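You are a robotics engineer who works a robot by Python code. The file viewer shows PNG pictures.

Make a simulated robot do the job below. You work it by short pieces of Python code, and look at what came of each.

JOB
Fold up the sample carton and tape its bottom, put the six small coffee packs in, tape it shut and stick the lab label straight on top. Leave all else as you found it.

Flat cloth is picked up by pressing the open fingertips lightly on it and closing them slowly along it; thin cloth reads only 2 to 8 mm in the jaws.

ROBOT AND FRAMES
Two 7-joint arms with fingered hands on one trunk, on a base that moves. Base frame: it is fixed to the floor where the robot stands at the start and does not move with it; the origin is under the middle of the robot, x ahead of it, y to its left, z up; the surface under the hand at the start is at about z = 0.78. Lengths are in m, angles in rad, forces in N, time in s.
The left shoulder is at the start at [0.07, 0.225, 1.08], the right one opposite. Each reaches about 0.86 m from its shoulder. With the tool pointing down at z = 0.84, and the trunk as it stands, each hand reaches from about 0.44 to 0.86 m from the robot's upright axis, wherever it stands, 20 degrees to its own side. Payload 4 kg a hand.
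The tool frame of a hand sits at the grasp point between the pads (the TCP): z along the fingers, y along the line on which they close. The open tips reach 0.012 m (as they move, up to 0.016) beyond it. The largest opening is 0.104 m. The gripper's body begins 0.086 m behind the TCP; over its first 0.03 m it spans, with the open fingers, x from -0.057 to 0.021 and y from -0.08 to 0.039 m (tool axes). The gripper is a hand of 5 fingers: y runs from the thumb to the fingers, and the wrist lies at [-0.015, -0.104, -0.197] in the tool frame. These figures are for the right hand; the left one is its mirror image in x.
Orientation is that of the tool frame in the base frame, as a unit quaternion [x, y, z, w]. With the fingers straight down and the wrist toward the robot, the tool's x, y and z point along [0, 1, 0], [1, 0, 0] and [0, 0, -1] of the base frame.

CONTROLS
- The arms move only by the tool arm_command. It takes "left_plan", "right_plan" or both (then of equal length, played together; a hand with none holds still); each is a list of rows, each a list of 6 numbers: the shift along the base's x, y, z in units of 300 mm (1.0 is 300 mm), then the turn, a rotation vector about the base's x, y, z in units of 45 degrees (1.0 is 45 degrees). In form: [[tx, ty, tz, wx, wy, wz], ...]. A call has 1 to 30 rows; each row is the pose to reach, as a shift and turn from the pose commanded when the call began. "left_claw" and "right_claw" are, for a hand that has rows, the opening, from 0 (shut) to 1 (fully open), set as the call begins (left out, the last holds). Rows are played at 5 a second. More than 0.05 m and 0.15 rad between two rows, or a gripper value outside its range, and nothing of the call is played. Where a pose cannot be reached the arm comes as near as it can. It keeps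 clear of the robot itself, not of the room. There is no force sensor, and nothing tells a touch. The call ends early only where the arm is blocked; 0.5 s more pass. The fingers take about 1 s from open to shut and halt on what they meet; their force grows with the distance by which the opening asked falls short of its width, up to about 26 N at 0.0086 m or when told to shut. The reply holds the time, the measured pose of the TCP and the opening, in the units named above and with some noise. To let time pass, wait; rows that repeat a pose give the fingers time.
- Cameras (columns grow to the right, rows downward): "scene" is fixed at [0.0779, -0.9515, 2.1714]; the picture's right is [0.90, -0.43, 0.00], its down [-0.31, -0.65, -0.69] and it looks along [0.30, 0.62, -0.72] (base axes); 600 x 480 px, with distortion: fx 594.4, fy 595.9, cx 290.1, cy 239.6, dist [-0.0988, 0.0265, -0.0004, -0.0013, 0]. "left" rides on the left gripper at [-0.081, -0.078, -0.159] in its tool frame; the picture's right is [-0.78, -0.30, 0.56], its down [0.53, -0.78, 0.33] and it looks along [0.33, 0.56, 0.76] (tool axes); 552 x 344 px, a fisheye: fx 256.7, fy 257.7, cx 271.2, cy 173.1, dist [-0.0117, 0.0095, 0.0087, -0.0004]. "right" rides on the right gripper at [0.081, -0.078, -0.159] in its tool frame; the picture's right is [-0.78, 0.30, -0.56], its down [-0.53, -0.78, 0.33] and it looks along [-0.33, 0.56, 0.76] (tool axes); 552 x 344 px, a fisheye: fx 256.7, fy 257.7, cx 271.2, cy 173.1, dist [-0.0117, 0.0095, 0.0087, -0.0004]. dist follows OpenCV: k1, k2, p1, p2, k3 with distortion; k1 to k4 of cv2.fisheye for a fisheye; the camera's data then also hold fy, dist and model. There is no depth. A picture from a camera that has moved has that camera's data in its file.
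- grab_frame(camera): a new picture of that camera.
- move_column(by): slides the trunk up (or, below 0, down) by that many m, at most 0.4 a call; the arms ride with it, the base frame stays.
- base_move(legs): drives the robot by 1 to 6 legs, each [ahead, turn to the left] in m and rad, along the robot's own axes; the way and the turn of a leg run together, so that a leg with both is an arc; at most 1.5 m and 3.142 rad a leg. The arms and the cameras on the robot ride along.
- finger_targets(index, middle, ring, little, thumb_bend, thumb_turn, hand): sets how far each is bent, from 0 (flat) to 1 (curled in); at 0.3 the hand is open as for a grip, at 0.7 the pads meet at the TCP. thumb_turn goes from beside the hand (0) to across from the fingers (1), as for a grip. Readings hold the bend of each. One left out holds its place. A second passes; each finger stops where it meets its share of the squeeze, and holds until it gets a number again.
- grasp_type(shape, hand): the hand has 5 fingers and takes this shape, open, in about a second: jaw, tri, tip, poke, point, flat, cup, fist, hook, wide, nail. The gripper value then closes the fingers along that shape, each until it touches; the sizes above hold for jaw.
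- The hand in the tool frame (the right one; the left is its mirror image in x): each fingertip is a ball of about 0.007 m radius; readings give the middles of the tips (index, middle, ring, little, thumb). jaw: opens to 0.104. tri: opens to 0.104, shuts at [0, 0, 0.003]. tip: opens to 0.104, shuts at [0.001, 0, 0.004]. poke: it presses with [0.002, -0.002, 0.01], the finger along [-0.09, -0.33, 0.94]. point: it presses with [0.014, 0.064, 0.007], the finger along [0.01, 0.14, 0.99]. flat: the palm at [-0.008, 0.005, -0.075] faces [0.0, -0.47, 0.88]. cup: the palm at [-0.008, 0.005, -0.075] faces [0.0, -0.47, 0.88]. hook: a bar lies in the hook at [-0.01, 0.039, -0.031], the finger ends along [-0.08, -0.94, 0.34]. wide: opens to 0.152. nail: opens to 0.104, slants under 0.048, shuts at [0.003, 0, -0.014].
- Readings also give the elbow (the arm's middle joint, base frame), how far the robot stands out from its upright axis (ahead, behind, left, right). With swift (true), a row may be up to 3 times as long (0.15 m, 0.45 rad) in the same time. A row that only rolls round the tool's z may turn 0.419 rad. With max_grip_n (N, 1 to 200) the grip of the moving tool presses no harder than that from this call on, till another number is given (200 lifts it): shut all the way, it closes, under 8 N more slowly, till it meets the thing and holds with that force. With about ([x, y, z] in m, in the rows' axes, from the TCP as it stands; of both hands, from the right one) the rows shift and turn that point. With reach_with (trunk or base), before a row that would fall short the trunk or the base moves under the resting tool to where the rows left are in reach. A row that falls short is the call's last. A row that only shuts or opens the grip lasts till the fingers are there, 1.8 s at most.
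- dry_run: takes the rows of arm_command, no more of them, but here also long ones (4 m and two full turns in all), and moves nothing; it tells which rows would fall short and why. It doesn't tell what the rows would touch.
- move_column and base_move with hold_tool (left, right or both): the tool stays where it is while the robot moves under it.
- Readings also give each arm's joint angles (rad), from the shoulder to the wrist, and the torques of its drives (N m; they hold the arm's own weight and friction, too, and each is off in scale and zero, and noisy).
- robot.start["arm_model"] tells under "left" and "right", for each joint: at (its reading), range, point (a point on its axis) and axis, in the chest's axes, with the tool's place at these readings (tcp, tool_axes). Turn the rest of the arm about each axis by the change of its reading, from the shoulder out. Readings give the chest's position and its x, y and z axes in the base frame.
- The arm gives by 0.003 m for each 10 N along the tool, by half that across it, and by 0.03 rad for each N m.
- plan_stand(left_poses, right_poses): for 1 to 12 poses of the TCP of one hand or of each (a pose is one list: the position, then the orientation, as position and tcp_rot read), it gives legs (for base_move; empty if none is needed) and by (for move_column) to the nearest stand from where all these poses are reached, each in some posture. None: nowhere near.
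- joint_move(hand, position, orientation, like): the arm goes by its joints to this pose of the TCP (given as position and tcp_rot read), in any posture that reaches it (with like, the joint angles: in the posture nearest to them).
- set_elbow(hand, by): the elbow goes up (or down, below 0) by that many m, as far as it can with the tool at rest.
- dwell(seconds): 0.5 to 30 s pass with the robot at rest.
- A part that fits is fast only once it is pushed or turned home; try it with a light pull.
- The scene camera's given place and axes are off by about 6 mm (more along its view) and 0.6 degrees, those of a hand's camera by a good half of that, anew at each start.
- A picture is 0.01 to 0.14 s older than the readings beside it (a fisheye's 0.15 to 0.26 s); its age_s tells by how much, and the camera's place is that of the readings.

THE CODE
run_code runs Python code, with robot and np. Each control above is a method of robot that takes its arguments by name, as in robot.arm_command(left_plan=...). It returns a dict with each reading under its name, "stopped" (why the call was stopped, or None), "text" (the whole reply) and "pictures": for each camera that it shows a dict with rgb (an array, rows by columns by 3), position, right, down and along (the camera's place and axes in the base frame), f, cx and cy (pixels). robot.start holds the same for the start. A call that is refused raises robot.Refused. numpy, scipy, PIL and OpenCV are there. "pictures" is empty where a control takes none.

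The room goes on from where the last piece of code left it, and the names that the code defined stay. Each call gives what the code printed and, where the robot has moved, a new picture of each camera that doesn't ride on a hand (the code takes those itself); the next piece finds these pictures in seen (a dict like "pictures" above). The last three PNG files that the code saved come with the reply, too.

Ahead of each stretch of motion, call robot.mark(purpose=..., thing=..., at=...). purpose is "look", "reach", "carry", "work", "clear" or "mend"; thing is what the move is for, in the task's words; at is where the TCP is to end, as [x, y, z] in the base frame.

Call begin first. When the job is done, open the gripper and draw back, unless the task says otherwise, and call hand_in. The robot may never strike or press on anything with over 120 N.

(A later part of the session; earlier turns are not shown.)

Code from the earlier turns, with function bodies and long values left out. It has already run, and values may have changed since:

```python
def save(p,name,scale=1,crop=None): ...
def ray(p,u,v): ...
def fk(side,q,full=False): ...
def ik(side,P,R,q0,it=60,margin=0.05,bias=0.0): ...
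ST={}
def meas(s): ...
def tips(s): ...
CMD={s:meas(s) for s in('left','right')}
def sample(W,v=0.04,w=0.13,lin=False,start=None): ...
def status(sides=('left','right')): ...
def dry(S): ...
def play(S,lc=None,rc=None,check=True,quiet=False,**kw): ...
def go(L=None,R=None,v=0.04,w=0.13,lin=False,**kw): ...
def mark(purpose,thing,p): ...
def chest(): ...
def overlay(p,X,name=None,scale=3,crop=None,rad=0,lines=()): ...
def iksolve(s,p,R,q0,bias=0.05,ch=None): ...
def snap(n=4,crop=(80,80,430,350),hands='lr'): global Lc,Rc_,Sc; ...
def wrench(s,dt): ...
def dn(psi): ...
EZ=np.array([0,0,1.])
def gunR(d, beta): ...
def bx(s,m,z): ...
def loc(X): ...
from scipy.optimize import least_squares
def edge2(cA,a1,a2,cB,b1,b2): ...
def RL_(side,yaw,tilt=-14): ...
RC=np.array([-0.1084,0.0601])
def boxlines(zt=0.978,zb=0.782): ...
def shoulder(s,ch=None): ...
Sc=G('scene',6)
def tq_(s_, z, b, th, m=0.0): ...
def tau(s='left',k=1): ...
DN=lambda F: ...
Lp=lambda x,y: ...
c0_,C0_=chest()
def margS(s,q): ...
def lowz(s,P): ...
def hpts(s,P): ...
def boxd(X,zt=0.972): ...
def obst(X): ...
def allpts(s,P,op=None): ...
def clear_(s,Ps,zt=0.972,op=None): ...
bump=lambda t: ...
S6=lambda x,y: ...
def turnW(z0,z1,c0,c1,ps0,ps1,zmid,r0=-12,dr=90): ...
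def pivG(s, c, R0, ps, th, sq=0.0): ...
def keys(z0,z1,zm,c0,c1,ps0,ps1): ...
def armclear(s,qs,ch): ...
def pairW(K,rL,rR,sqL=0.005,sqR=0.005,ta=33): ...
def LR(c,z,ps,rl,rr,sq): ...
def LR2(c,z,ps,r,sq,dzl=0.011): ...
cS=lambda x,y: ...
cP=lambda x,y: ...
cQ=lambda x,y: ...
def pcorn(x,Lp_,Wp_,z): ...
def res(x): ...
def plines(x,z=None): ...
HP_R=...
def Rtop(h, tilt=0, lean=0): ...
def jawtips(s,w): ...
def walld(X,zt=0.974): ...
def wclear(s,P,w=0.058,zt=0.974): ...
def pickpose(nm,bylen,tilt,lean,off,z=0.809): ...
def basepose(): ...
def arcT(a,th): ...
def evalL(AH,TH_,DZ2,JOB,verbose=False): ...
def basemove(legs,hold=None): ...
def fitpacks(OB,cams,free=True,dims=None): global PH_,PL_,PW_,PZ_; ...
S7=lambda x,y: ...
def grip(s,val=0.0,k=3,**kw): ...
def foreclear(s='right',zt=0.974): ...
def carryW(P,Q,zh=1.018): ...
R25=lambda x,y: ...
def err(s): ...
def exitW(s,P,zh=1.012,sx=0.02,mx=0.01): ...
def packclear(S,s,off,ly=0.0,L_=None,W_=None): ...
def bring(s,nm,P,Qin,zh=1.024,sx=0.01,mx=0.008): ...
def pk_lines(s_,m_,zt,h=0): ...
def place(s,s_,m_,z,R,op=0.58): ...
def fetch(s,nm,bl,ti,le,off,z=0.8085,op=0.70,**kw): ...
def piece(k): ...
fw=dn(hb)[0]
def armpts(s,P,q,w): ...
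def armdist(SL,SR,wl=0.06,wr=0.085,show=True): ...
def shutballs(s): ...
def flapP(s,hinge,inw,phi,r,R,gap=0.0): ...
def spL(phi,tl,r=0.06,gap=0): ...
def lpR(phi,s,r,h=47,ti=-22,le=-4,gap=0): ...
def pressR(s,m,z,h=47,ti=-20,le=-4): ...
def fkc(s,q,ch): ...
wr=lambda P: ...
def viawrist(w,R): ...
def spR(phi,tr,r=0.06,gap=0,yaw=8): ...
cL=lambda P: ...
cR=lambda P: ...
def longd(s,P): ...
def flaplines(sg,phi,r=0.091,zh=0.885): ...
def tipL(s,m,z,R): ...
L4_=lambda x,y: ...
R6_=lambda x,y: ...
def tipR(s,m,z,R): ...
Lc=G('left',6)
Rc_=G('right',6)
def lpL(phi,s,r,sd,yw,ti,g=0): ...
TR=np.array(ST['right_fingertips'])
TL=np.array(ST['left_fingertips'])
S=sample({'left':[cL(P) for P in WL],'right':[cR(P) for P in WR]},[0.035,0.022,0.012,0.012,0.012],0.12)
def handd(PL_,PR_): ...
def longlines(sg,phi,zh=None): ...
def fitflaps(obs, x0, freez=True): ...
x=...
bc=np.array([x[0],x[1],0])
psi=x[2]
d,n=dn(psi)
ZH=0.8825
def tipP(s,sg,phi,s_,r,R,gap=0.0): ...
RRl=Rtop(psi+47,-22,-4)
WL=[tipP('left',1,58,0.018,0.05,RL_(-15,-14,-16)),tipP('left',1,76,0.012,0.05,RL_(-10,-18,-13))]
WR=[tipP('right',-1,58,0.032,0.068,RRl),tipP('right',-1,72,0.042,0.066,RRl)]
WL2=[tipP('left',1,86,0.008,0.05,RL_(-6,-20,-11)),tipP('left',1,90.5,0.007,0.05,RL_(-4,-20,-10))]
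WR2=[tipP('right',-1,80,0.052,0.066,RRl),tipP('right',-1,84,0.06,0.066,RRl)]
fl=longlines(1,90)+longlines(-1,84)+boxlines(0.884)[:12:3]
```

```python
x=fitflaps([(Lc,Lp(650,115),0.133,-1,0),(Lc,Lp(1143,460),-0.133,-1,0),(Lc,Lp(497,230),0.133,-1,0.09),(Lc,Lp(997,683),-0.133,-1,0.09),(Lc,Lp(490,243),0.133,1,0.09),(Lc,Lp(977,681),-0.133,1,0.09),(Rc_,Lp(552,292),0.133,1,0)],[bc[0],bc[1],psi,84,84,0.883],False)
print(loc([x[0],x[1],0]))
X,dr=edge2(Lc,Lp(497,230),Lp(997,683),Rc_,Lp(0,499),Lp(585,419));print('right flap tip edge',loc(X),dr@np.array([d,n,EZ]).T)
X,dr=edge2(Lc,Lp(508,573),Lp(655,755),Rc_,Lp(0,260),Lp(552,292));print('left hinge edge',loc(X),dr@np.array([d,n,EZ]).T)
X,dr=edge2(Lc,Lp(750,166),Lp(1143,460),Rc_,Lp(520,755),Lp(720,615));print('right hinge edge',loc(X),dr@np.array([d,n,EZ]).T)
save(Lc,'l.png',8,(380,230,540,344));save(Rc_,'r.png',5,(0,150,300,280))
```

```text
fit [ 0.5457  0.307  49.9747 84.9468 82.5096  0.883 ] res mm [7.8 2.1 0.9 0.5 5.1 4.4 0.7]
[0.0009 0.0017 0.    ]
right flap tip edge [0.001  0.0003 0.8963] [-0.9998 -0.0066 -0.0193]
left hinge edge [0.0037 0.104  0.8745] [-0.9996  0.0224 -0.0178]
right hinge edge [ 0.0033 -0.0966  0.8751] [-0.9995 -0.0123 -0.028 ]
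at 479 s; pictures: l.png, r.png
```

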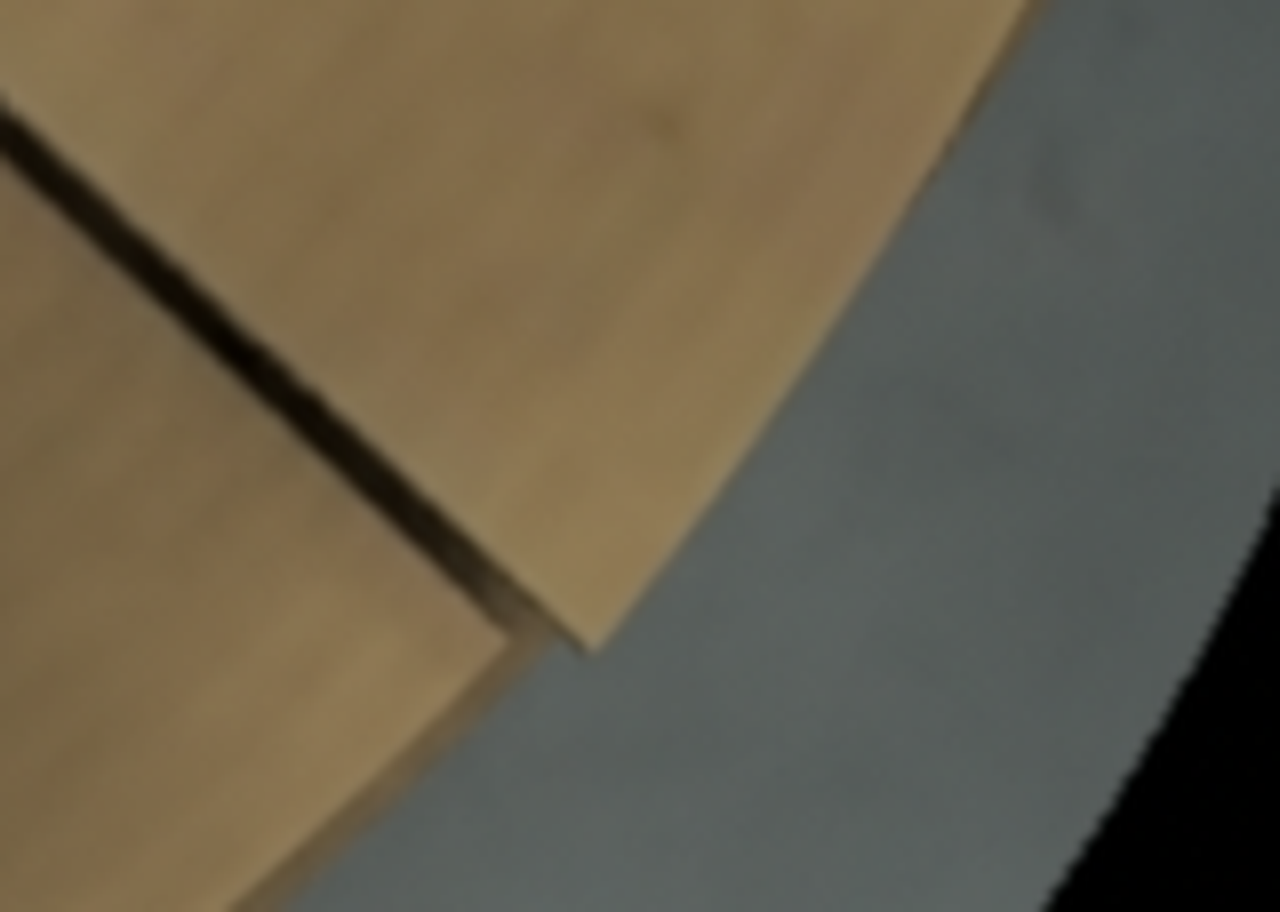

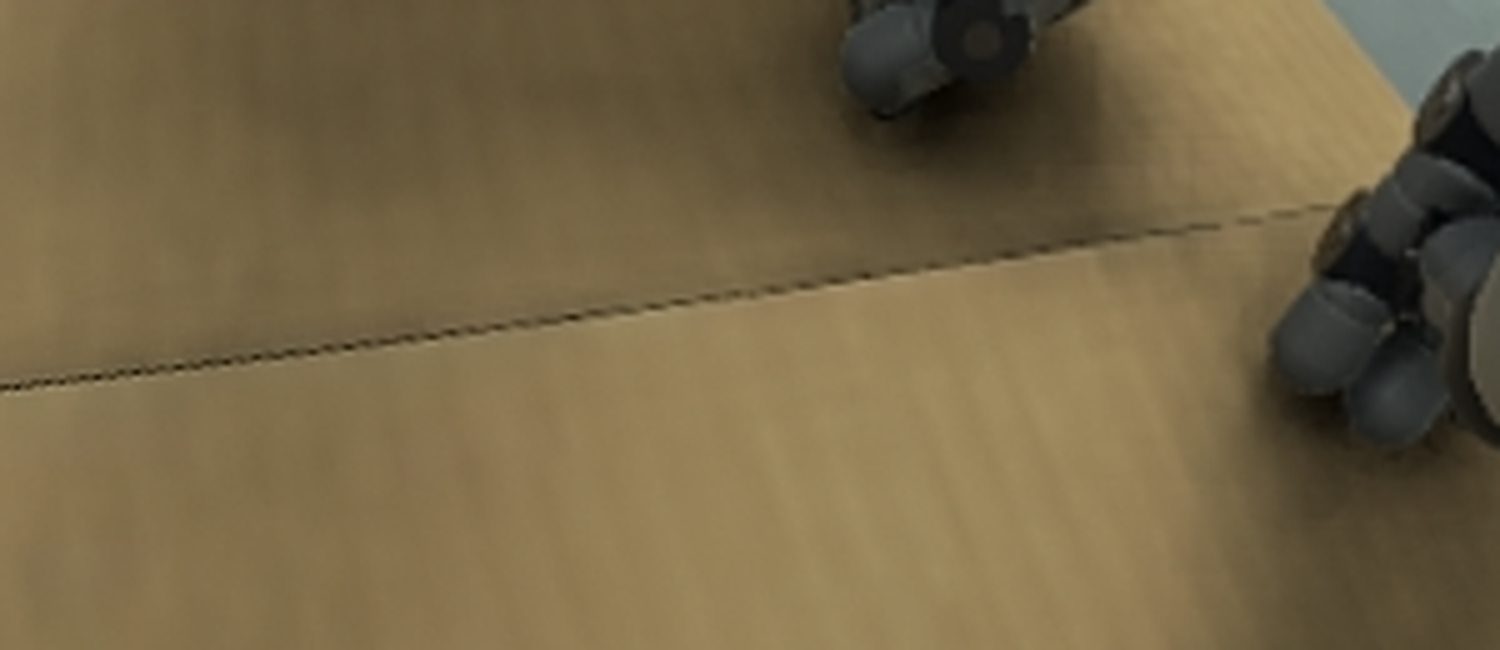

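```python
bc=bx(0.0,0.002,0);TR=np.array(ST['right_fingertips']);print(TR)
def pressR(s,m,z,h=37,ti=-14,le=-3):
    R=Rtop(psi+h,ti,le);b=TR[:3]@R.T;p=bx(s,m,0)-b[1];p[2]=z+0.007-b[:,2].min();return p,R
pL,RLc=CMD['left']
WR=[pressR(0.082,-0.024,0.8915,42,-18,-4),pressR(0.094,-0.004,0.8905)]
WL=[(pL-0.003*EZ,RLc),(pL-0.004*EZ,RLc)]
print([handd((a[0]+err('left'),a[1]),b) for a,b in zip(WL,WR)],loc(WR[-1][0]+TR@WR[-1][1].T))
mark('work','long top flaps',WR[-1][0])
go(L=WL,R=[cR(P) for P in WR],v=0.007,w=0.05)
print(loc(tips('left')),loc(tips('right')))
snap()
fl=[(bx(0.133,0,0.886),bx(-0.133,0,0.886))]+boxlines(0.884)[:12:3]
overlay(Rc_,tips('right')[:3], 'r.png',2.2,lines=fl,rad=0.007);overlay(Lc,tips('right')[:3], 'l.png',2.2,lines=fl,rad=0.007);
```

```text
[[ 0.0043 -0.0054 -0.0016]
 [-0.0101 -0.0071 -0.0023]
 [-0.027   0.0046  0.0002]
 [-0.043   0.0064 -0.0118]
 [-0.0033  0.0212 -0.0085]]
[(0.024, (15, 14)), (0.006, (3, 3))] [[ 0.0868  0.0086  0.8985]
 [ 0.094  -0.004   0.898 ]
 [ 0.1137 -0.0103  0.8975]
 [ 0.1228 -0.0243  0.9087]
 [ 0.1111  0.0165  0.9112]]
left p [0.5205 0.3368 0.8973] err mm [-4.3 -2.7  5.5] rot [-0.5 -0.2  0.8] w 0.0 q [ 1.17  0.46 -1.57  2.03  0.68 -1.75  2.19] elb [0.44 0.64 1.11]
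right p [0.5971 0.3833 0.9011] err mm [-6.5  1.4  4.9] rot [ 0.1 -0.6  0.1] w 0.0 q [ 1.08  0.23 -1.29  1.23  1.76 -0.91 -0.9 ] elb [0.4  0.01 1.08]
[[0.0055 0.0321 0.8959]
 [0.0132 0.0472 0.8929]
 [0.0205 0.063  0.8931]
 [0.0281 0.0761 0.9022]
 [0.0105 0.0395 0.898 ]] [[ 0.0866  0.0111  0.9005]
 [ 0.0925 -0.0031  0.9012]
 [ 0.1122 -0.0094  0.9009]
 [ 0.1212 -0.0232  0.9123]
 [ 0.1094  0.0175  0.9144]]
at 481 s; pictures: scene, s.png, r.png, l.png
```

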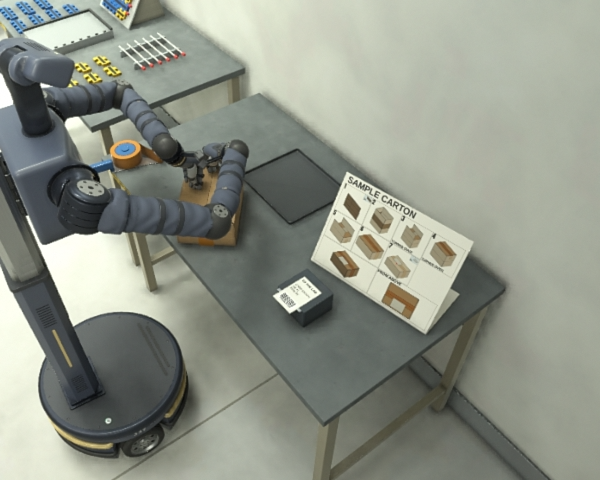

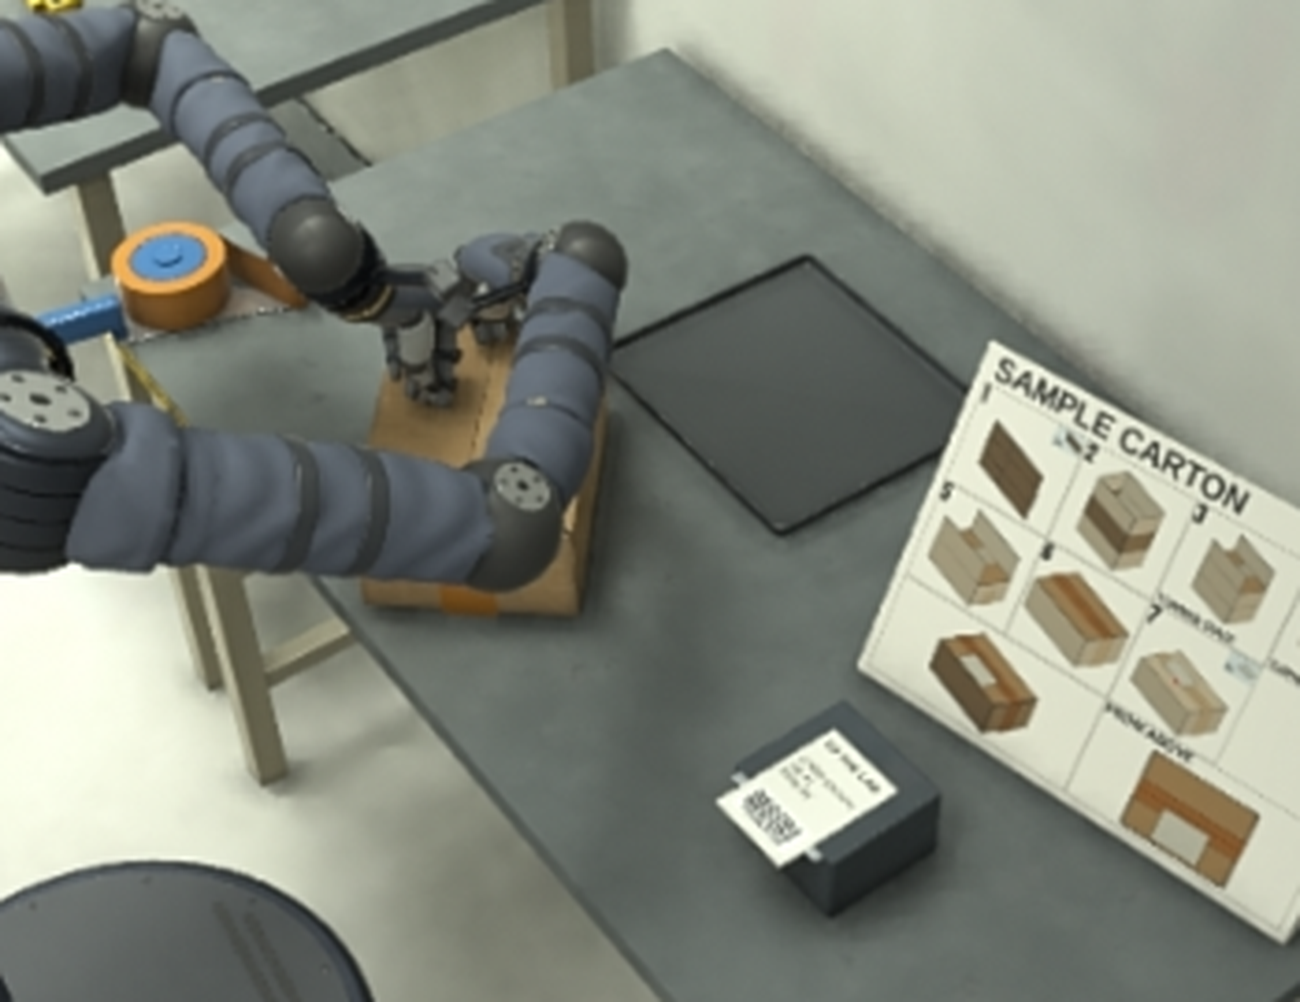

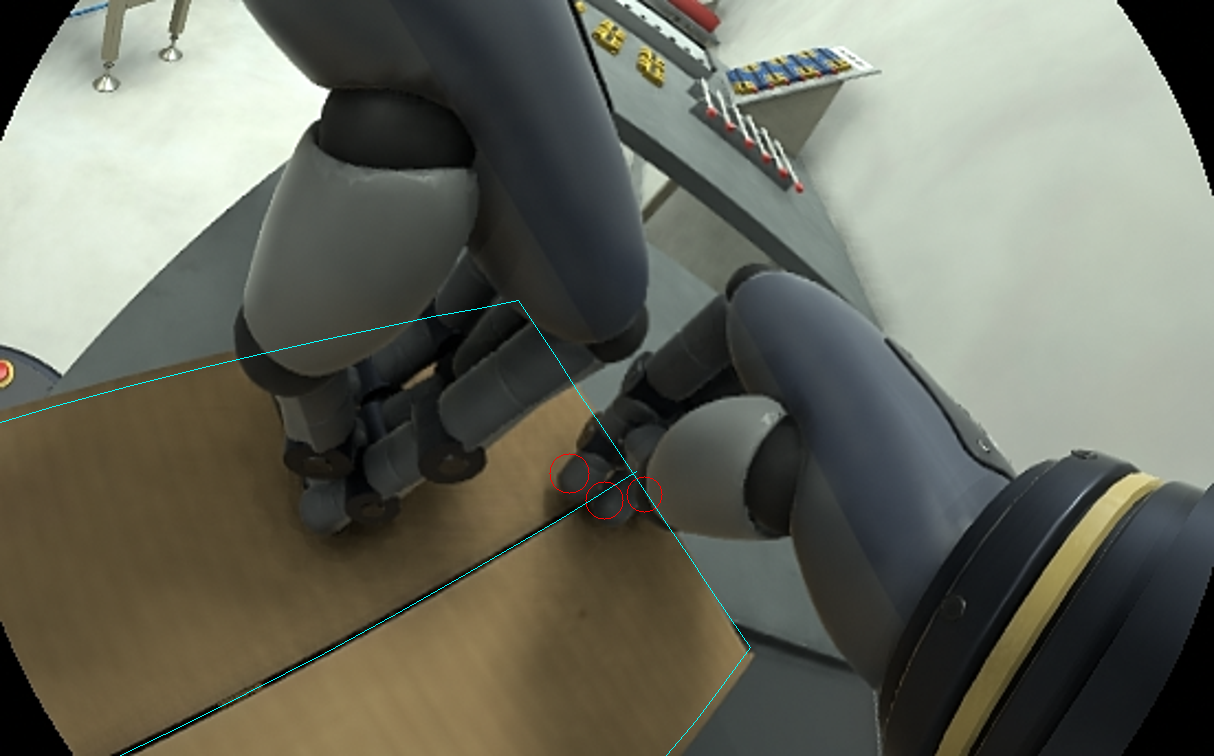

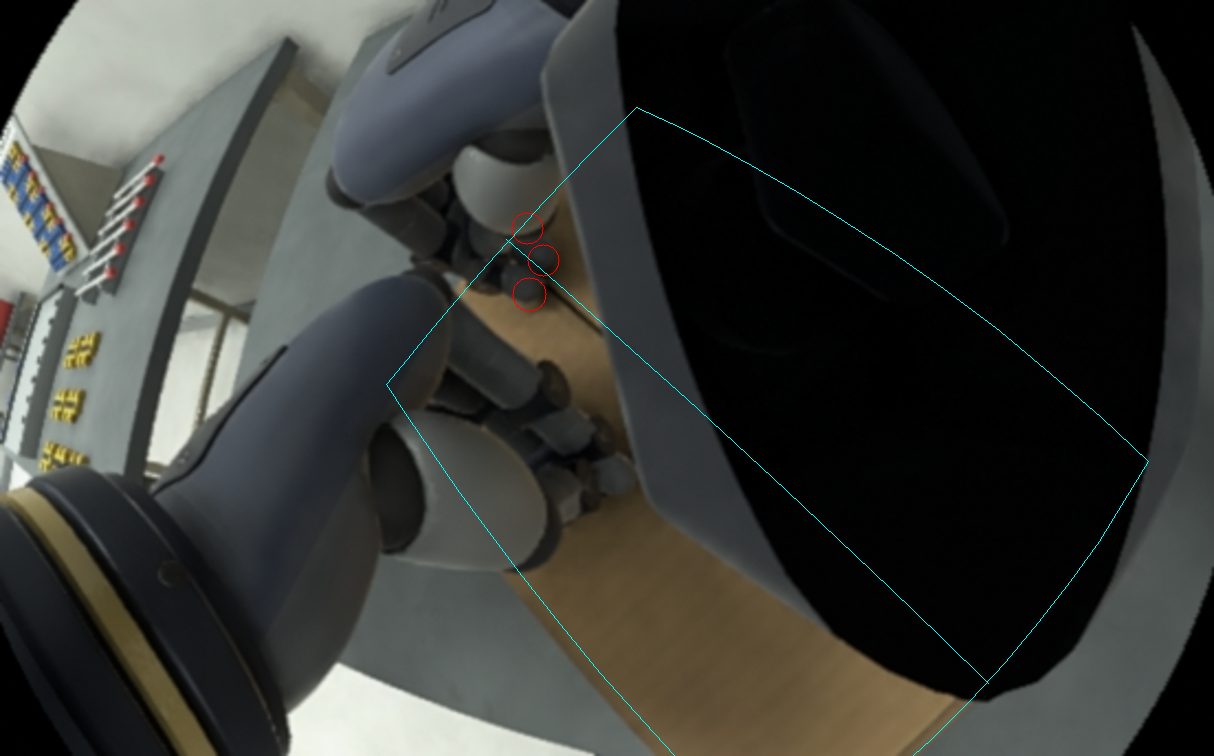

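```python
pL,RLc=CMD['left'];pR,RRc=CMD['right'];tq=tau('right')
go(R=[(pR-0.011*EZ,RRc)],v=0.004)
print(loc(tips('right')),DN(wrench('right',tau('right')-tq)),err('left'))
mark('clear','left long flap',pL+0.03*n+0.03*EZ)
go(L=[(pL+0.010*EZ+0.002*n,RLc),(pL+0.022*EZ+0.02*n,RLc)],v=[0.005,0.012])
status(['right']);print(loc(tips('right')),DN(wrench('right',tau('right')-tq)))
snap()
fl=[(bx(0.133,0,0.886),bx(-0.133,0,0.886))]+boxlines(0.884)[:12:3]
overlay(Rc_,tips('right')[:3], 'r.png',2.2,lines=fl,rad=0.007);overlay(Lc,tips('right')[:3], 'l.png',2.2,lines=fl,rad=0.007);
```

```text
right p [0.5972 0.3857 0.8926] err mm [-6.4  3.9  7.4] rot [ 0.1 -0.8 -0.2] w 0.0 q [ 1.06  0.22 -1.3   1.22  1.75 -0.91 -0.91] elb [0.4  0.01 1.08]
[[ 0.0885  0.0127  0.892 ]
 [ 0.0944 -0.0016  0.8927]
 [ 0.1124 -0.0092  0.892 ]
 [ 0.123  -0.0218  0.9039]
 [ 0.1114  0.019   0.9059]] [ 1.5  0.3 -6.6] [-0.0043 -0.0022  0.0054]
left p [0.5037 0.3507 0.9164] err mm [-5.8 -1.7  2.6] rot [-0.9 -0.2  0.9] w 0.0 q [ 1.19  0.5  -1.56  2.13  0.72 -1.8   2.22] elb [0.44 0.66 1.13]
right p [0.5972 0.3858 0.8926] err mm [-6.3  4.   7.4] rot [ 0.1 -0.8 -0.2] w 0.0 q [ 1.06  0.22 -1.3   1.22  1.75 -0.91 -0.91] elb [0.4  0.01 1.08]
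[[ 0.0883  0.0109  0.8922]
 [ 0.0945 -0.0016  0.8927]
 [ 0.1125 -0.0091  0.892 ]
 [ 0.1231 -0.0218  0.9039]
 [ 0.1115  0.019   0.9059]] [-0.3  0.1 -6. ]
at 483 s; pictures: scene, s.png, r.png, l.png
```

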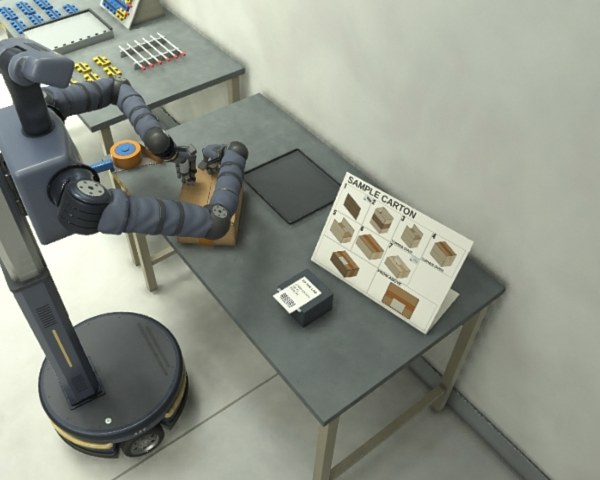

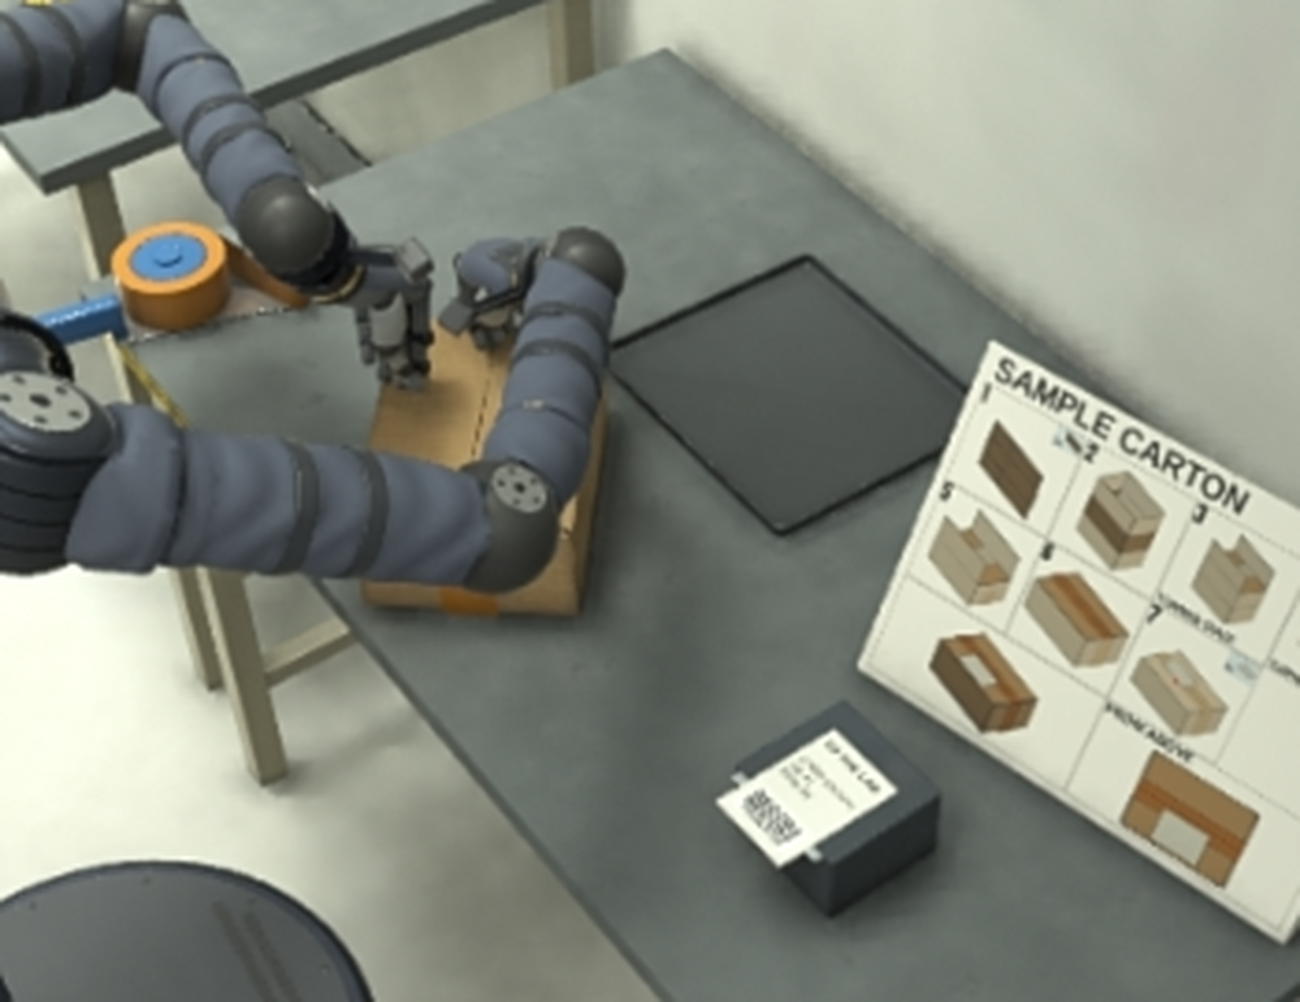

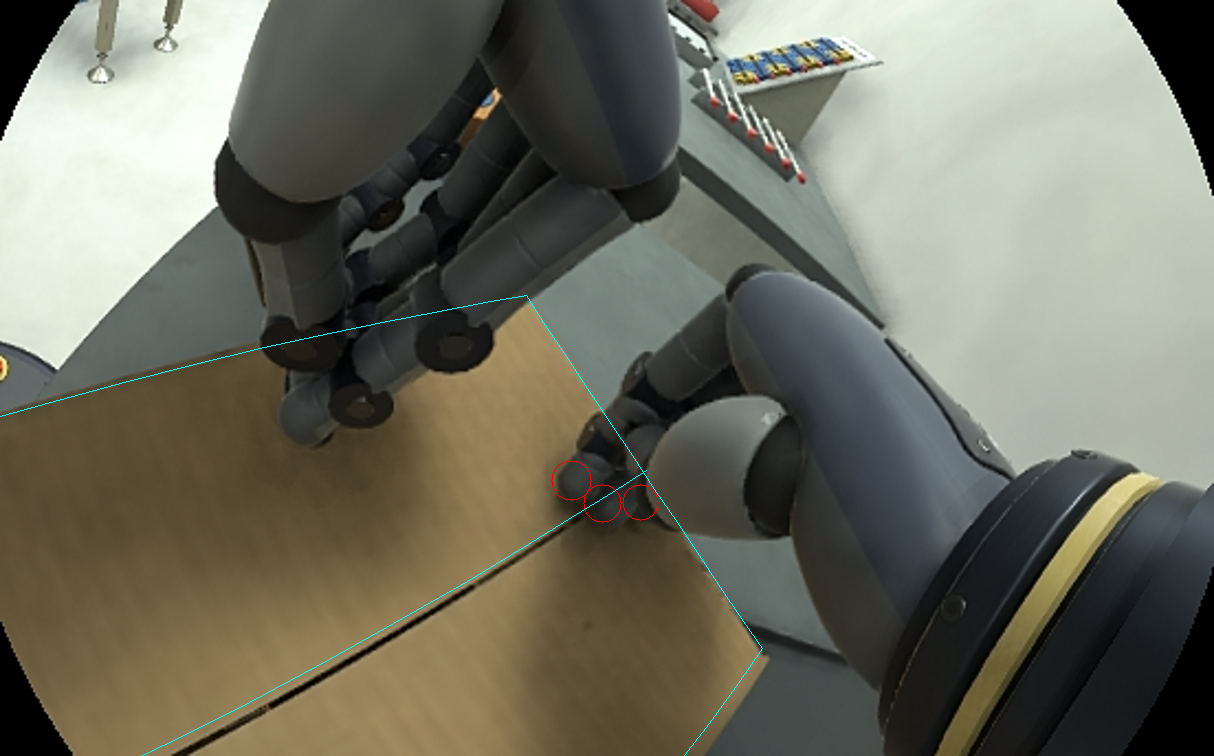

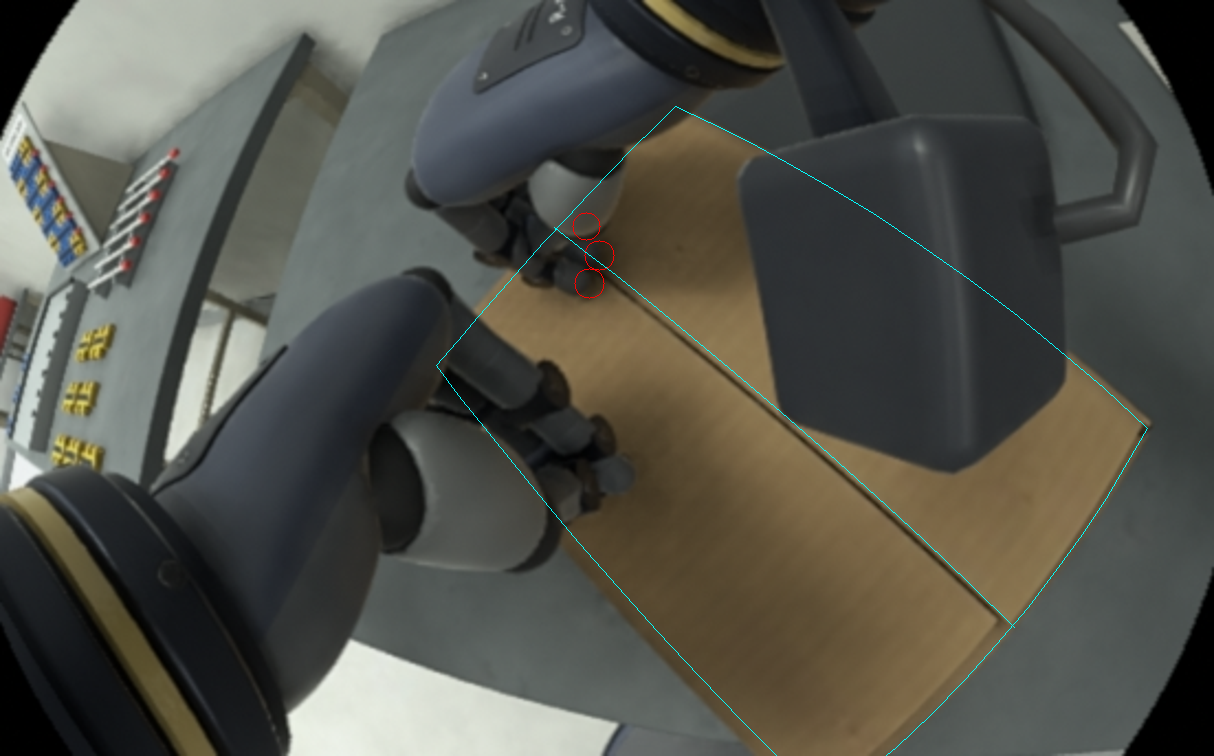

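```python
ZT2=0.885;ZC=ZT2+0.0125
def nullfam(s,P,q0,ch,steps=14,h=0.1):
    out=[]
    q,e,a,el=iksolve(s,*P,q0,bias=0.0,ch=ch)
    if e>0.003 or a>0.03: return out
    for sg in(1,-1):
        qq=q.copy();prev=None
        for k in range(steps):
            p,r,pts,axs=fk(s,qq,True);J=np.r_[np.cross(axs,p-pts).T,axs.T];v=np.linalg.svd(J)[2][-1]
            if prev is None: v=v*sg*np.sign(v[2])
            elif v@prev<0: v=-v
            prev=v;q2,e,a,el=ik(s,ch[1].T@(P[0]-ch[0]),ch[1].T@P[1],qq+h*v*2,it=8)
            if e>0.002 or a>0.02 or margS(s,q2)<0.1: break
            qq=q2;out.append(qq)
    return [q]+out
def rarm(P,q,ch):
    p,r,pts,ax=fk('right',q,True);Q=ch[0]+pts@ch[1].T;t=np.linspace(0,1,9)[:,None];b=shutballs('right');k=[0,1,2,3,4,5,6,7,10]
    return np.r_[Q[1]+(Q[3]-Q[1])*t,Q[3]+(Q[5]-Q[3])*t,hpts('right',P)[k],P[0]+b[:,:3]@P[1].T],np.r_[np.linspace(0.058,0.047,9),np.linspace(0.045,0.034,9),HP_R[k,3],b[:,3]],Q[3]
GUNB=np.array([[0,0,z,0.013] for z in(-0.018,0,0.018)]+[[f,l,-0.02,0.012] for f in(-0.04,-0.08,-0.12,-0.16) for l in(0.0,0.035)]+[[RC[0]+0.033*np.cos(a),RC[1]+0.033*np.sin(a),z,0.022] for a in np.arange(0,6.28,0.785) for z in(-0.005,0.01)]+[[f,0.031,0,0.022] for f in(-0.18,-0.22,-0.26,-0.29)])
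def lgun(Ph,og,Rg):
    X=np.r_[og+GUNB[:,:3]@Rg.T,hpts('left',Ph)[[0,1,2,3,4,5,6,7,10]],Ph[0]+np.array([[x,y,z] for x in(-0.008,0.045) for y,z in((0.035,-0.06),(0.02,-0.025),(-0.015,-0.02))])@Ph[1].T]
    return X,np.r_[GUNB[:,3],HP_R[[0,1,2,3,4,5,6,7,10],3],[0.013]*6]
def nearset(b0=-32):
    o=[]
    for s_,z,b,th in[(-0.172,0.93,b0+6,0),(-0.172,0.836,b0+4,0),(-0.146,0.836,b0,-20),(-0.146,0.882,b0,-20),(-0.14,0.895,-15,-8),(-0.133,ZC,0,-2),(-0.122,ZC,5,0)]:
        o.append(lgun(tq_(s_,z,b,th),bx(s_,0,z),gunR(d,b)))
    return o
def mind(A,Bs):
    out=[]
    for X,r in Bs:
        D=np.linalg.norm(A[0][:,None]-X[None],axis=2)-A[1][:,None]-r[None];out.append((D.min().round(3).item(),int(D.min(1).argmin())))
    return out
NS=nearset();qR0=np.array(ST['right_joint angles']);chn=chest()
A=rarm(meas('right'),qR0,chn);print('now',loc(A[2]),mind(A,NS))
for dx,dz in((0,0),(0.05,0),(0,0.06),(0.05,0.06),(0.05,-0.06)):
  ch=(chn[0]+dx*fw+dz*EZ,chn[1])
  for s_,h,ti in((0.094,37,-14),(0.094,48,-20),(0.094,55,-25),(0.03,50,-22),(-0.02,55,-25)):
    P=pressR(s_,-0.004,0.885,h,ti);best=None
    for q in nullfam('right',P,qR0,ch):
        A=rarm(P,q,ch);m_=mind(A,NS);v=min(m_)[0]
        if best is None or v>best[0]: best=(v,min(m_)[1],m_.index(min(m_)),A[2].round(2).tolist(),q.round(1).tolist())
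    print(dx,dz,(s_,h,ti),best)
```

```text
now [-0.3217 -0.0716  1.0789] [(-0.053, 6), (-0.029, 6), (-0.019, 7), (-0.045, 6), (-0.017, 11), (-0.002, 12), (0.005, 13)]
0 0 (0.094, 37, -14) (-0.036, 6, 0, [0.43, 0.02, 1.2], [1.5, 0.2, -2.0, 1.2, 2.7, -0.6, -1.3])
0 0 (0.094, 48, -20) (-0.046, 5, 0, [0.41, 0.03, 1.1], [1.2, 0.2, -1.4, 1.0, 2.2, -1.0, -1.3])
0 0 (0.094, 55, -25) (-0.052, 5, 0, [0.41, 0.05, 1.1], [1.1, 0.1, -1.4, 0.8, 2.3, -1.2, -1.5])
0 0 (0.03, 50, -22) (-0.016, 7, 0, [0.4, -0.04, 1.15], [1.3, 0.4, -1.8, 1.3, 2.6, -0.8, -1.5])
0 0 (-0.02, 55, -25) (0.008, 6, 0, [0.39, -0.07, 1.16], [1.4, 0.5, -1.9, 1.4, 2.7, -0.9, -1.7])
0.05 0 (0.094, 37, -14) (-0.025, 4, 0, [0.48, 0.0, 1.22], [1.6, 0.2, -2.1, 1.4, 2.7, -0.4, -1.3])
0.05 0 (0.094, 48, -20) (-0.041, 6, 0, [0.44, -0.01, 1.1], [1.1, 0.3, -1.5, 1.3, 2.1, -0.9, -1.2])
0.05 0 (0.094, 55, -25) (-0.04, 5, 0, [0.44, 0.0, 1.09], [1.1, 0.2, -1.4, 1.2, 2.2, -1.0, -1.4])
0.05 0 (0.03, 50, -22) (-0.015, 5, 0, [0.43, -0.07, 1.13], [1.2, 0.5, -1.7, 1.5, 2.4, -0.7, -1.3])
0.05 0 (-0.02, 55, -25) (0.004, 4, 0, [0.42, -0.1, 1.14], [1.3, 0.6, -1.8, 1.6, 2.5, -0.8, -1.6])
0 0.06 (0.094, 37, -14) (-0.018, 12, 5, [0.43, 0.04, 1.21], [1.4, 0.1, -2.0, 1.1, 2.8, -0.6, -1.5])
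0 0.06 (0.094, 48, -20) (-0.045, 6, 0, [0.42, 0.05, 1.17], [1.2, 0.1, -1.8, 0.8, 2.6, -0.9, -1.6])
0 0.06 (0.094, 55, -25) (-0.037, 10, 5, [0.41, 0.09, 1.16], [1.2, -0.0, -1.8, 0.6, 2.7, -1.2, -1.8])
0 0.06 (0.03, 50, -22) (-0.016, 6, 0, [0.41, -0.01, 1.19], [1.3, 0.3, -1.9, 1.1, 2.7, -0.8, -1.7])
0 0.06 (-0.02, 55, -25) (0.008, 6, 0, [0.39, -0.05, 1.19], [1.2, 0.4, -1.9, 1.2, 2.8, -0.9, -1.8])
0.05 0.06 (0.094, 37, -14) (0.008, 5, 0, [0.48, 0.02, 1.23], [1.4, 0.2, -2.1, 1.3, 2.8, -0.4, -1.4])
0.05 0.06 (0.094, 48, -20) (-0.019, 5, 0, [0.46, 0.01, 1.19], [1.3, 0.2, -1.9, 1.1, 2.7, -0.7, -1.6])
0.05 0.06 (0.094, 55, -25) (-0.036, 5, 0, [0.46, 0.03, 1.16], [1.2, 0.2, -1.8, 1.0, 2.7, -0.9, -1.7])
0.05 0.06 (0.03, 50, -22) (-0.001, 5, 0, [0.44, -0.05, 1.19], [1.3, 0.4, -1.9, 1.4, 2.7, -0.7, -1.7])
0.05 0.06 (-0.02, 55, -25) (0.016, 5, 0, [0.42, -0.08, 1.19], [1.2, 0.5, -1.9, 1.4, 2.7, -0.8, -1.8])
0.05 -0.06 (0.094, 37, -14) (-0.041, 4, 0, [0.47, -0.02, 1.15], [1.5, 0.3, -1.9, 1.5, 2.3, -0.5, -0.8])
0.05 -0.06 (0.094, 48, -20) (-0.038, 12, 5, [0.36, 0.17, 0.92], [0.6, -0.3, -0.2, 1.4, 0.9, -1.8, -1.1])
0.05 -0.06 (0.094, 55, -25) (-0.042, 5, 0, [0.47, -0.01, 1.13], [1.4, 0.3, -1.8, 1.3, 2.8, -0.9, -1.5])
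0.05 -0.06 (0.03, 50, -22) (-0.019, 6, 1, [0.41, -0.07, 1.02], [1.0, 0.5, -1.2, 1.6, 1.9, -1.0, -1.0])
0.05 -0.06 (-0.02, 55, -25) (0.003, 4, 0, [0.38, -0.1, 1.01], [0.9, 0.6, -1.1, 1.7, 2.0, -1.1, -1.1])
at 483 s; pictures: none, as the robot has not moved
```

```python
def nearset(b0=-32,th=-20):
    o=[]
    for s_,z,b,t in[(-0.162,0.915,-8,0),(-0.162,0.84,b0+10,0),(-0.146,0.836,b0,th),(-0.146,0.878,b0,th),(-0.14,0.895,-15,-8),(-0.133,ZC,0,-2),(-0.122,ZC,5,0)]:
        o.append(lgun(tq_(s_,z,b,t),bx(s_,0,z),gunR(d,b)))
    return o
ch=(c0_+[0.007,-0.002,-0.087],C0_);P=pressR(0.01,-0.07,0.885,57,-25)
q,e,a,el=iksolve('right',*P,qR0,ch=ch);A=rarm(P,q,ch);print('bottom pass',A[2].round(2),mind(A,nearset(-34)))
for b0 in(-32,-22):
  NS=nearset(b0)
  for dx,dz in((0,0),(0.04,0.05)):
    ch=(chn[0]+dx*fw+dz*EZ,chn[1])
    for s_,h,ti in((0.094,37,-14),(0.094,37,-5),(0.094,45,-8),(0.03,50,-22),(0.03,50,-12),(-0.02,55,-25),(-0.02,55,-15),(-0.045,58,-25)):
      P=pressR(s_,-0.004,0.885,h,ti);best=None
      fam_=nullfam('right',P,qR0,ch)
      for q in fam_:
        A=rarm(P,q,ch);m_=mind(A,NS);v=min(m_)[0]
        if best is None or v>best[0]: best=(v,min(m_)[1],m_.index(min(m_)),A[2].round(2).tolist(),q.round(1).tolist())
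      A=rarm(P,fam_[0],ch);print(b0,dx,dz,(s_,h,ti),'as is',min(mind(A,NS)),'best',best)
```

```text
bottom pass [ 0.42 -0.05  0.91] [(0.053, 5), (0.016, 5), (-0.018, 5), (0.015, 4), (0.051, 5), (0.087, 21), (0.087, 21)]
-32 0 0 (0.094, 37, -14) as is (-0.045, 6) best (-0.007, 7, 0, [0.42, 0.01, 1.17], [1.4, 0.2, -1.9, 1.2, 2.4, -0.6, -1.2])
-32 0 0 (0.094, 37, -5) as is (-0.042, 6) best (-0.019, 12, 5, [0.44, 0.05, 1.22], [1.6, 0.1, -2.1, 1.2, 2.6, -0.6, -1.1])
-32 0 0 (0.094, 45, -8) as is (-0.048, 6) best (-0.016, 10, 0, [0.44, 0.06, 1.21], [1.5, 0.1, -2.1, 1.1, 2.7, -0.7, -1.4])
-32 0 0 (0.03, 50, -22) as is (-0.023, 10) best (-0.0, 21, 5, [0.39, -0.04, 1.11], [1.2, 0.4, -1.5, 1.3, 2.3, -0.9, -1.4])
-32 0 0 (0.03, 50, -12) as is (-0.017, 10) best (-0.012, 21, 6, [0.39, -0.03, 1.1], [1.1, 0.3, -1.4, 1.3, 2.0, -1.0, -1.1])
-32 0 0 (-0.02, 55, -25) as is (-0.006, 11) best (0.016, 21, 4, [0.37, -0.07, 1.13], [1.2, 0.5, -1.6, 1.4, 2.5, -1.0, -1.6])
-32 0 0 (-0.02, 55, -15) as is (-0.007, 11) best (0.004, 21, 6, [0.37, -0.07, 1.11], [1.2, 0.5, -1.5, 1.4, 2.1, -1.0, -1.3])
-32 0 0 (-0.045, 58, -25) as is (0.002, 11) best (0.02, 11, 3, [0.36, -0.09, 1.11], [1.1, 0.6, -1.5, 1.4, 2.4, -1.1, -1.5])
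-32 0.04 0.05 (0.094, 37, -14) as is (-0.019, 6) best (0.011, 14, 6, [0.46, 0.01, 1.2], [1.4, 0.2, -2.0, 1.3, 2.5, -0.5, -1.2])
-32 0.04 0.05 (0.094, 37, -5) as is (-0.012, 7) best (0.002, 7, 0, [0.46, 0.02, 1.19], [1.3, 0.2, -1.8, 1.3, 1.9, -0.6, -0.8])
-32 0.04 0.05 (0.094, 45, -8) as is (-0.022, 7) best (0.008, 12, 5, [0.47, 0.03, 1.21], [1.4, 0.2, -1.9, 1.2, 2.4, -0.7, -1.2])
-32 0.04 0.05 (0.03, 50, -22) as is (-0.008, 10) best (-0.0, 21, 5, [0.39, -0.05, 1.1], [0.9, 0.4, -1.3, 1.3, 2.0, -0.9, -1.3])
-32 0.04 0.05 (0.03, 50, -12) as is (-0.012, 21) best (-0.012, 21, 6, [0.4, -0.03, 1.11], [1.0, 0.4, -1.3, 1.4, 1.8, -1.0, -1.1])
-32 0.04 0.05 (-0.02, 55, -25) as is (0.003, 11) best (0.016, 21, 4, [0.38, -0.08, 1.11], [1.0, 0.5, -1.4, 1.4, 2.2, -1.0, -1.5])
-32 0.04 0.05 (-0.02, 55, -15) as is (0.004, 21) best (0.004, 21, 6, [0.37, -0.07, 1.1], [0.9, 0.5, -1.3, 1.5, 1.9, -1.1, -1.2])
-32 0.04 0.05 (-0.045, 58, -25) as is (0.01, 11) best (0.02, 11, 3, [0.36, -0.09, 1.1], [0.9, 0.6, -1.3, 1.5, 2.1, -1.1, -1.5])
-22 0 0 (0.094, 37, -14) as is (-0.029, 8) best (-0.007, 7, 0, [0.42, 0.01, 1.17], [1.4, 0.2, -1.9, 1.2, 2.4, -0.6, -1.2])
-22 0 0 (0.094, 37, -5) as is (-0.039, 8) best (-0.019, 12, 5, [0.44, 0.05, 1.22], [1.6, 0.1, -2.1, 1.2, 2.6, -0.6, -1.1])
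-22 0 0 (0.094, 45, -8) as is (-0.048, 8) best (-0.016, 10, 0, [0.44, 0.06, 1.21], [1.5, 0.1, -2.1, 1.1, 2.7, -0.7, -1.4])
-22 0 0 (0.03, 50, -22) as is (-0.017, 11) best (0.0, 11, 3, [0.38, -0.04, 1.09], [1.1, 0.4, -1.4, 1.3, 2.2, -1.0, -1.3])
-22 0 0 (0.03, 50, -12) as is (-0.012, 21) best (-0.012, 21, 6, [0.38, -0.02, 1.08], [1.1, 0.3, -1.3, 1.3, 1.8, -1.1, -1.1])
-22 0 0 (-0.02, 55, -25) as is (0.001, 12) best (0.016, 21, 4, [0.37, -0.07, 1.11], [1.1, 0.5, -1.5, 1.4, 2.4, -1.0, -1.5])
-22 0 0 (-0.02, 55, -15) as is (0.001, 12) best (0.004, 21, 6, [0.37, -0.06, 1.09], [1.1, 0.5, -1.4, 1.4, 2.0, -1.1, -1.2])
-22 0 0 (-0.045, 58, -25) as is (0.008, 12) best (0.02, 12, 2, [0.35, -0.09, 1.09], [1.1, 0.6, -1.4, 1.4, 2.3, -1.1, -1.5])
-22 0.04 0.05 (0.094, 37, -14) as is (-0.012, 10) best (0.011, 14, 6, [0.46, 0.01, 1.2], [1.4, 0.2, -2.0, 1.3, 2.5, -0.5, -1.2])
-22 0.04 0.05 (0.094, 37, -5) as is (-0.012, 7) best (0.002, 7, 0, [0.46, 0.02, 1.19], [1.3, 0.2, -1.8, 1.3, 1.9, -0.6, -0.8])
-22 0.04 0.05 (0.094, 45, -8) as is (-0.022, 7) best (0.008, 12, 5, [0.47, 0.03, 1.21], [1.4, 0.2, -1.9, 1.2, 2.4, -0.7, -1.2])
-22 0.04 0.05 (0.03, 50, -22) as is (0.0, 11) best (0.0, 11, 2, [0.38, -0.04, 1.08], [0.9, 0.4, -1.2, 1.3, 1.9, -1.0, -1.3])
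-22 0.04 0.05 (0.03, 50, -12) as is (-0.012, 21) best (-0.012, 21, 6, [0.4, -0.03, 1.11], [1.0, 0.4, -1.3, 1.4, 1.8, -1.0, -1.1])
-22 0.04 0.05 (-0.02, 55, -25) as is (0.011, 12) best (0.016, 21, 4, [0.37, -0.08, 1.1], [0.9, 0.5, -1.3, 1.4, 2.1, -1.0, -1.4])
-22 0.04 0.05 (-0.02, 55, -15) as is (0.004, 21) best (0.004, 21, 6, [0.37, -0.07, 1.1], [0.9, 0.5, -1.3, 1.5, 1.9, -1.1, -1.2])
-22 0.04 0.05 (-0.045, 58, -25) as is (0.018, 12) best (0.02, 26, 6, [0.36, -0.09, 1.1], [0.9, 0.6, -1.3, 1.5, 2.1, -1.1, -1.5])
at 483 s; pictures: none, as the robot has not moved
```

```python
TR=np.array(ST['right_fingertips']);TL=np.array(ST['left_fingertips'])
def pressI(s,m,z,h,ti,le):
    R=Rtop(psi+h,ti,le);b=TR[:3]@R.T;p=bx(s,m,0)-b[0];p[2]=z+0.007-b[:,2].min();return p,R
for le in(-3,-5,-7): P=pressI(-0.05,0.005,0.885,55,-24,le);print(le,loc(P[0]+TR[:3]@P[1].T).tolist())
RPATH=[meas('right')]+[pressI(0.088+(-0.05-0.088)*t,0.010-0.005*t,0.888,37+18*min(1,t*1.5),-14-10*min(1,t*1.5),-3-2*t) for t in np.linspace(0.1,1,8)]
def hb(s,P):
    b=shutballs(s);k=[0,1,2,3,4,5,6,7,10];return np.r_[hpts(s,P)[k],P[0]+b[:,:3]@P[1].T],np.r_[HP_R[k,3],b[:,3]]
RB=[hb('right',P) for P in RPATH];res=[]
for s_ in(-0.11,-0.08,-0.04,0,0.03,0.06):
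  for m_ in(0.048,0.056):
    for yw in(-30,-15,0,15):
      for ti in(-25,-12,0,12):
        for sd in(-10,-5,0):
            R=RL_(sd,yw,ti);b=TL[:3]@R.T;i=b[:,2].argmin()
            if b[0,2]-b[:,2].min()>0.003 and i==2: continue
            p=bx(s_,m_,0)-b[i];p[2]=0.892-b[i,2];P=(p,R)
            w=np.linalg.norm(wr(P)-shoulder('left'))
            if w<0.27: continue
            X,r=hb('left',P)
            if (X[:,2]-r).min()<0.8845: continue
            res.append((min(mind((X,r),RB))[0],s_,m_,yw,ti,sd,int(i),round(w,2)))
res.sort(reverse=True)
for r_ in res[:12]: print(r_)
print([r_ for r_ in res if abs(r_[1])<0.035][:6])
```

```text
-3 [[-0.05, 0.005, 0.8921], [-0.0404, -0.005, 0.892], [-0.0209, -0.0067, 0.8927]]
-5 [[-0.05, 0.005, 0.8926], [-0.0404, -0.005, 0.892], [-0.0209, -0.0067, 0.8921]]
-7 [[-0.05, 0.005, 0.8935], [-0.0404, -0.005, 0.8925], [-0.0209, -0.0067, 0.892]]
(0.035, -0.11, 0.056, -30, 12, -10, 1, np.float64(0.39))
(0.033, -0.11, 0.056, -15, 12, -10, 1, np.float64(0.42))
(0.033, -0.11, 0.056, -30, 12, -5, 1, np.float64(0.4))
(0.032, -0.11, 0.056, -15, 12, -5, 1, np.float64(0.43))
(0.032, -0.11, 0.048, -15, 12, -10, 1, np.float64(0.42))
(0.032, -0.11, 0.048, -30, 12, -10, 1, np.float64(0.4))
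(0.03, -0.11, 0.056, 0, 12, -10, 1, np.float64(0.44))
(0.03, -0.11, 0.048, -15, 12, -5, 1, np.float64(0.44))
(0.029, -0.11, 0.056, -15, 12, 0, 0, np.float64(0.42))
(0.029, -0.11, 0.048, -30, 12, -5, 1, np.float64(0.41))
(0.028, -0.11, 0.056, -30, 12, 0, 0, np.float64(0.4))
(0.027, -0.11, 0.056, 0, 12, -5, 1, np.float64(0.45))
[(0.007, 0, 0.056, 15, -25, -10, 1, np.float64(0.4)), (0.005, 0.03, 0.056, 15, -25, -10, 1, np.float64(0.41)), (0.005, 0, 0.056, 15, -12, -10, 1, np.float64(0.4)), (0.004, 0.03, 0.056, 15, -12, -10, 1, np.float64(0.41)), (0.004, 0, 0.056, 15, -12, -5, 1, np.float64(0.42)), (0.003, 0, 0.056, 15, 0, -10, 1, np.float64(0.41))]
at 483 s; pictures: none, as the robot has not moved
```

```python
RLn=RL_(-5,-35,4)
def tipL(s,m,z,R):
    b=TL[:3]@R.T;p=bx(s,m,0)-b[1];p[2]=z+0.007-b[:,2].min();return p,R
PLn=tipL(-0.11,0.05,0.885,RLn);print(loc(PLn[0]+TL[:3]@RLn.T),min(mind(hb('left',PLn),RB)))
WL=[cL(tipL(-0.06,0.065,0.905,RL_(-6,-28,-3))),cL(tipL(-0.11,0.051,0.896,RLn)),cL(tipL(-0.11,0.05,0.8805,RLn))]
S=sample({'left':WL},[0.03,0.025,0.005],0.12);print([min(mind(hb('left',P),RB[:1]))[0] for P in S['left']],dry(S)[:200])
SR_=[cR((P[0]-0.002*EZ,P[1])) for P in RPATH[1:]]
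N=len(S['left']);print(dry({'left':S['left']+[S['left'][-1]]*8,'right':[CMD['right']]*N+SR_})[:200])
```

```text
[[-0.1222  0.0363  0.8938]
 [-0.11    0.05    0.892 ]
 [-0.0997  0.0623  0.8955]] (0.022, 19)
[0.041, 0.027, 0.016, 0.026, 0.037, 0.04, 0.043, 0.046] every row is in reach
left fingertips at the last pose, as now bent (base frame): [[0.383, 0.318, 0.889], [0.377, 0.336, 0.889], [0.371, 0.35, 0.891], [0.365, 0.364, 0.903], [0.381, 0.327, 0.893]]
every row is in reach
left fingertips at the last pose, as now bent (base frame): [[0.383, 0.318, 0.889], [0.377, 0.336, 0.889], [0.371, 0.35, 0.891], [0.365, 0.364, 0.903], [0.381, 0.327, 0.893]]
rig
at 483 s; pictures: scene
```

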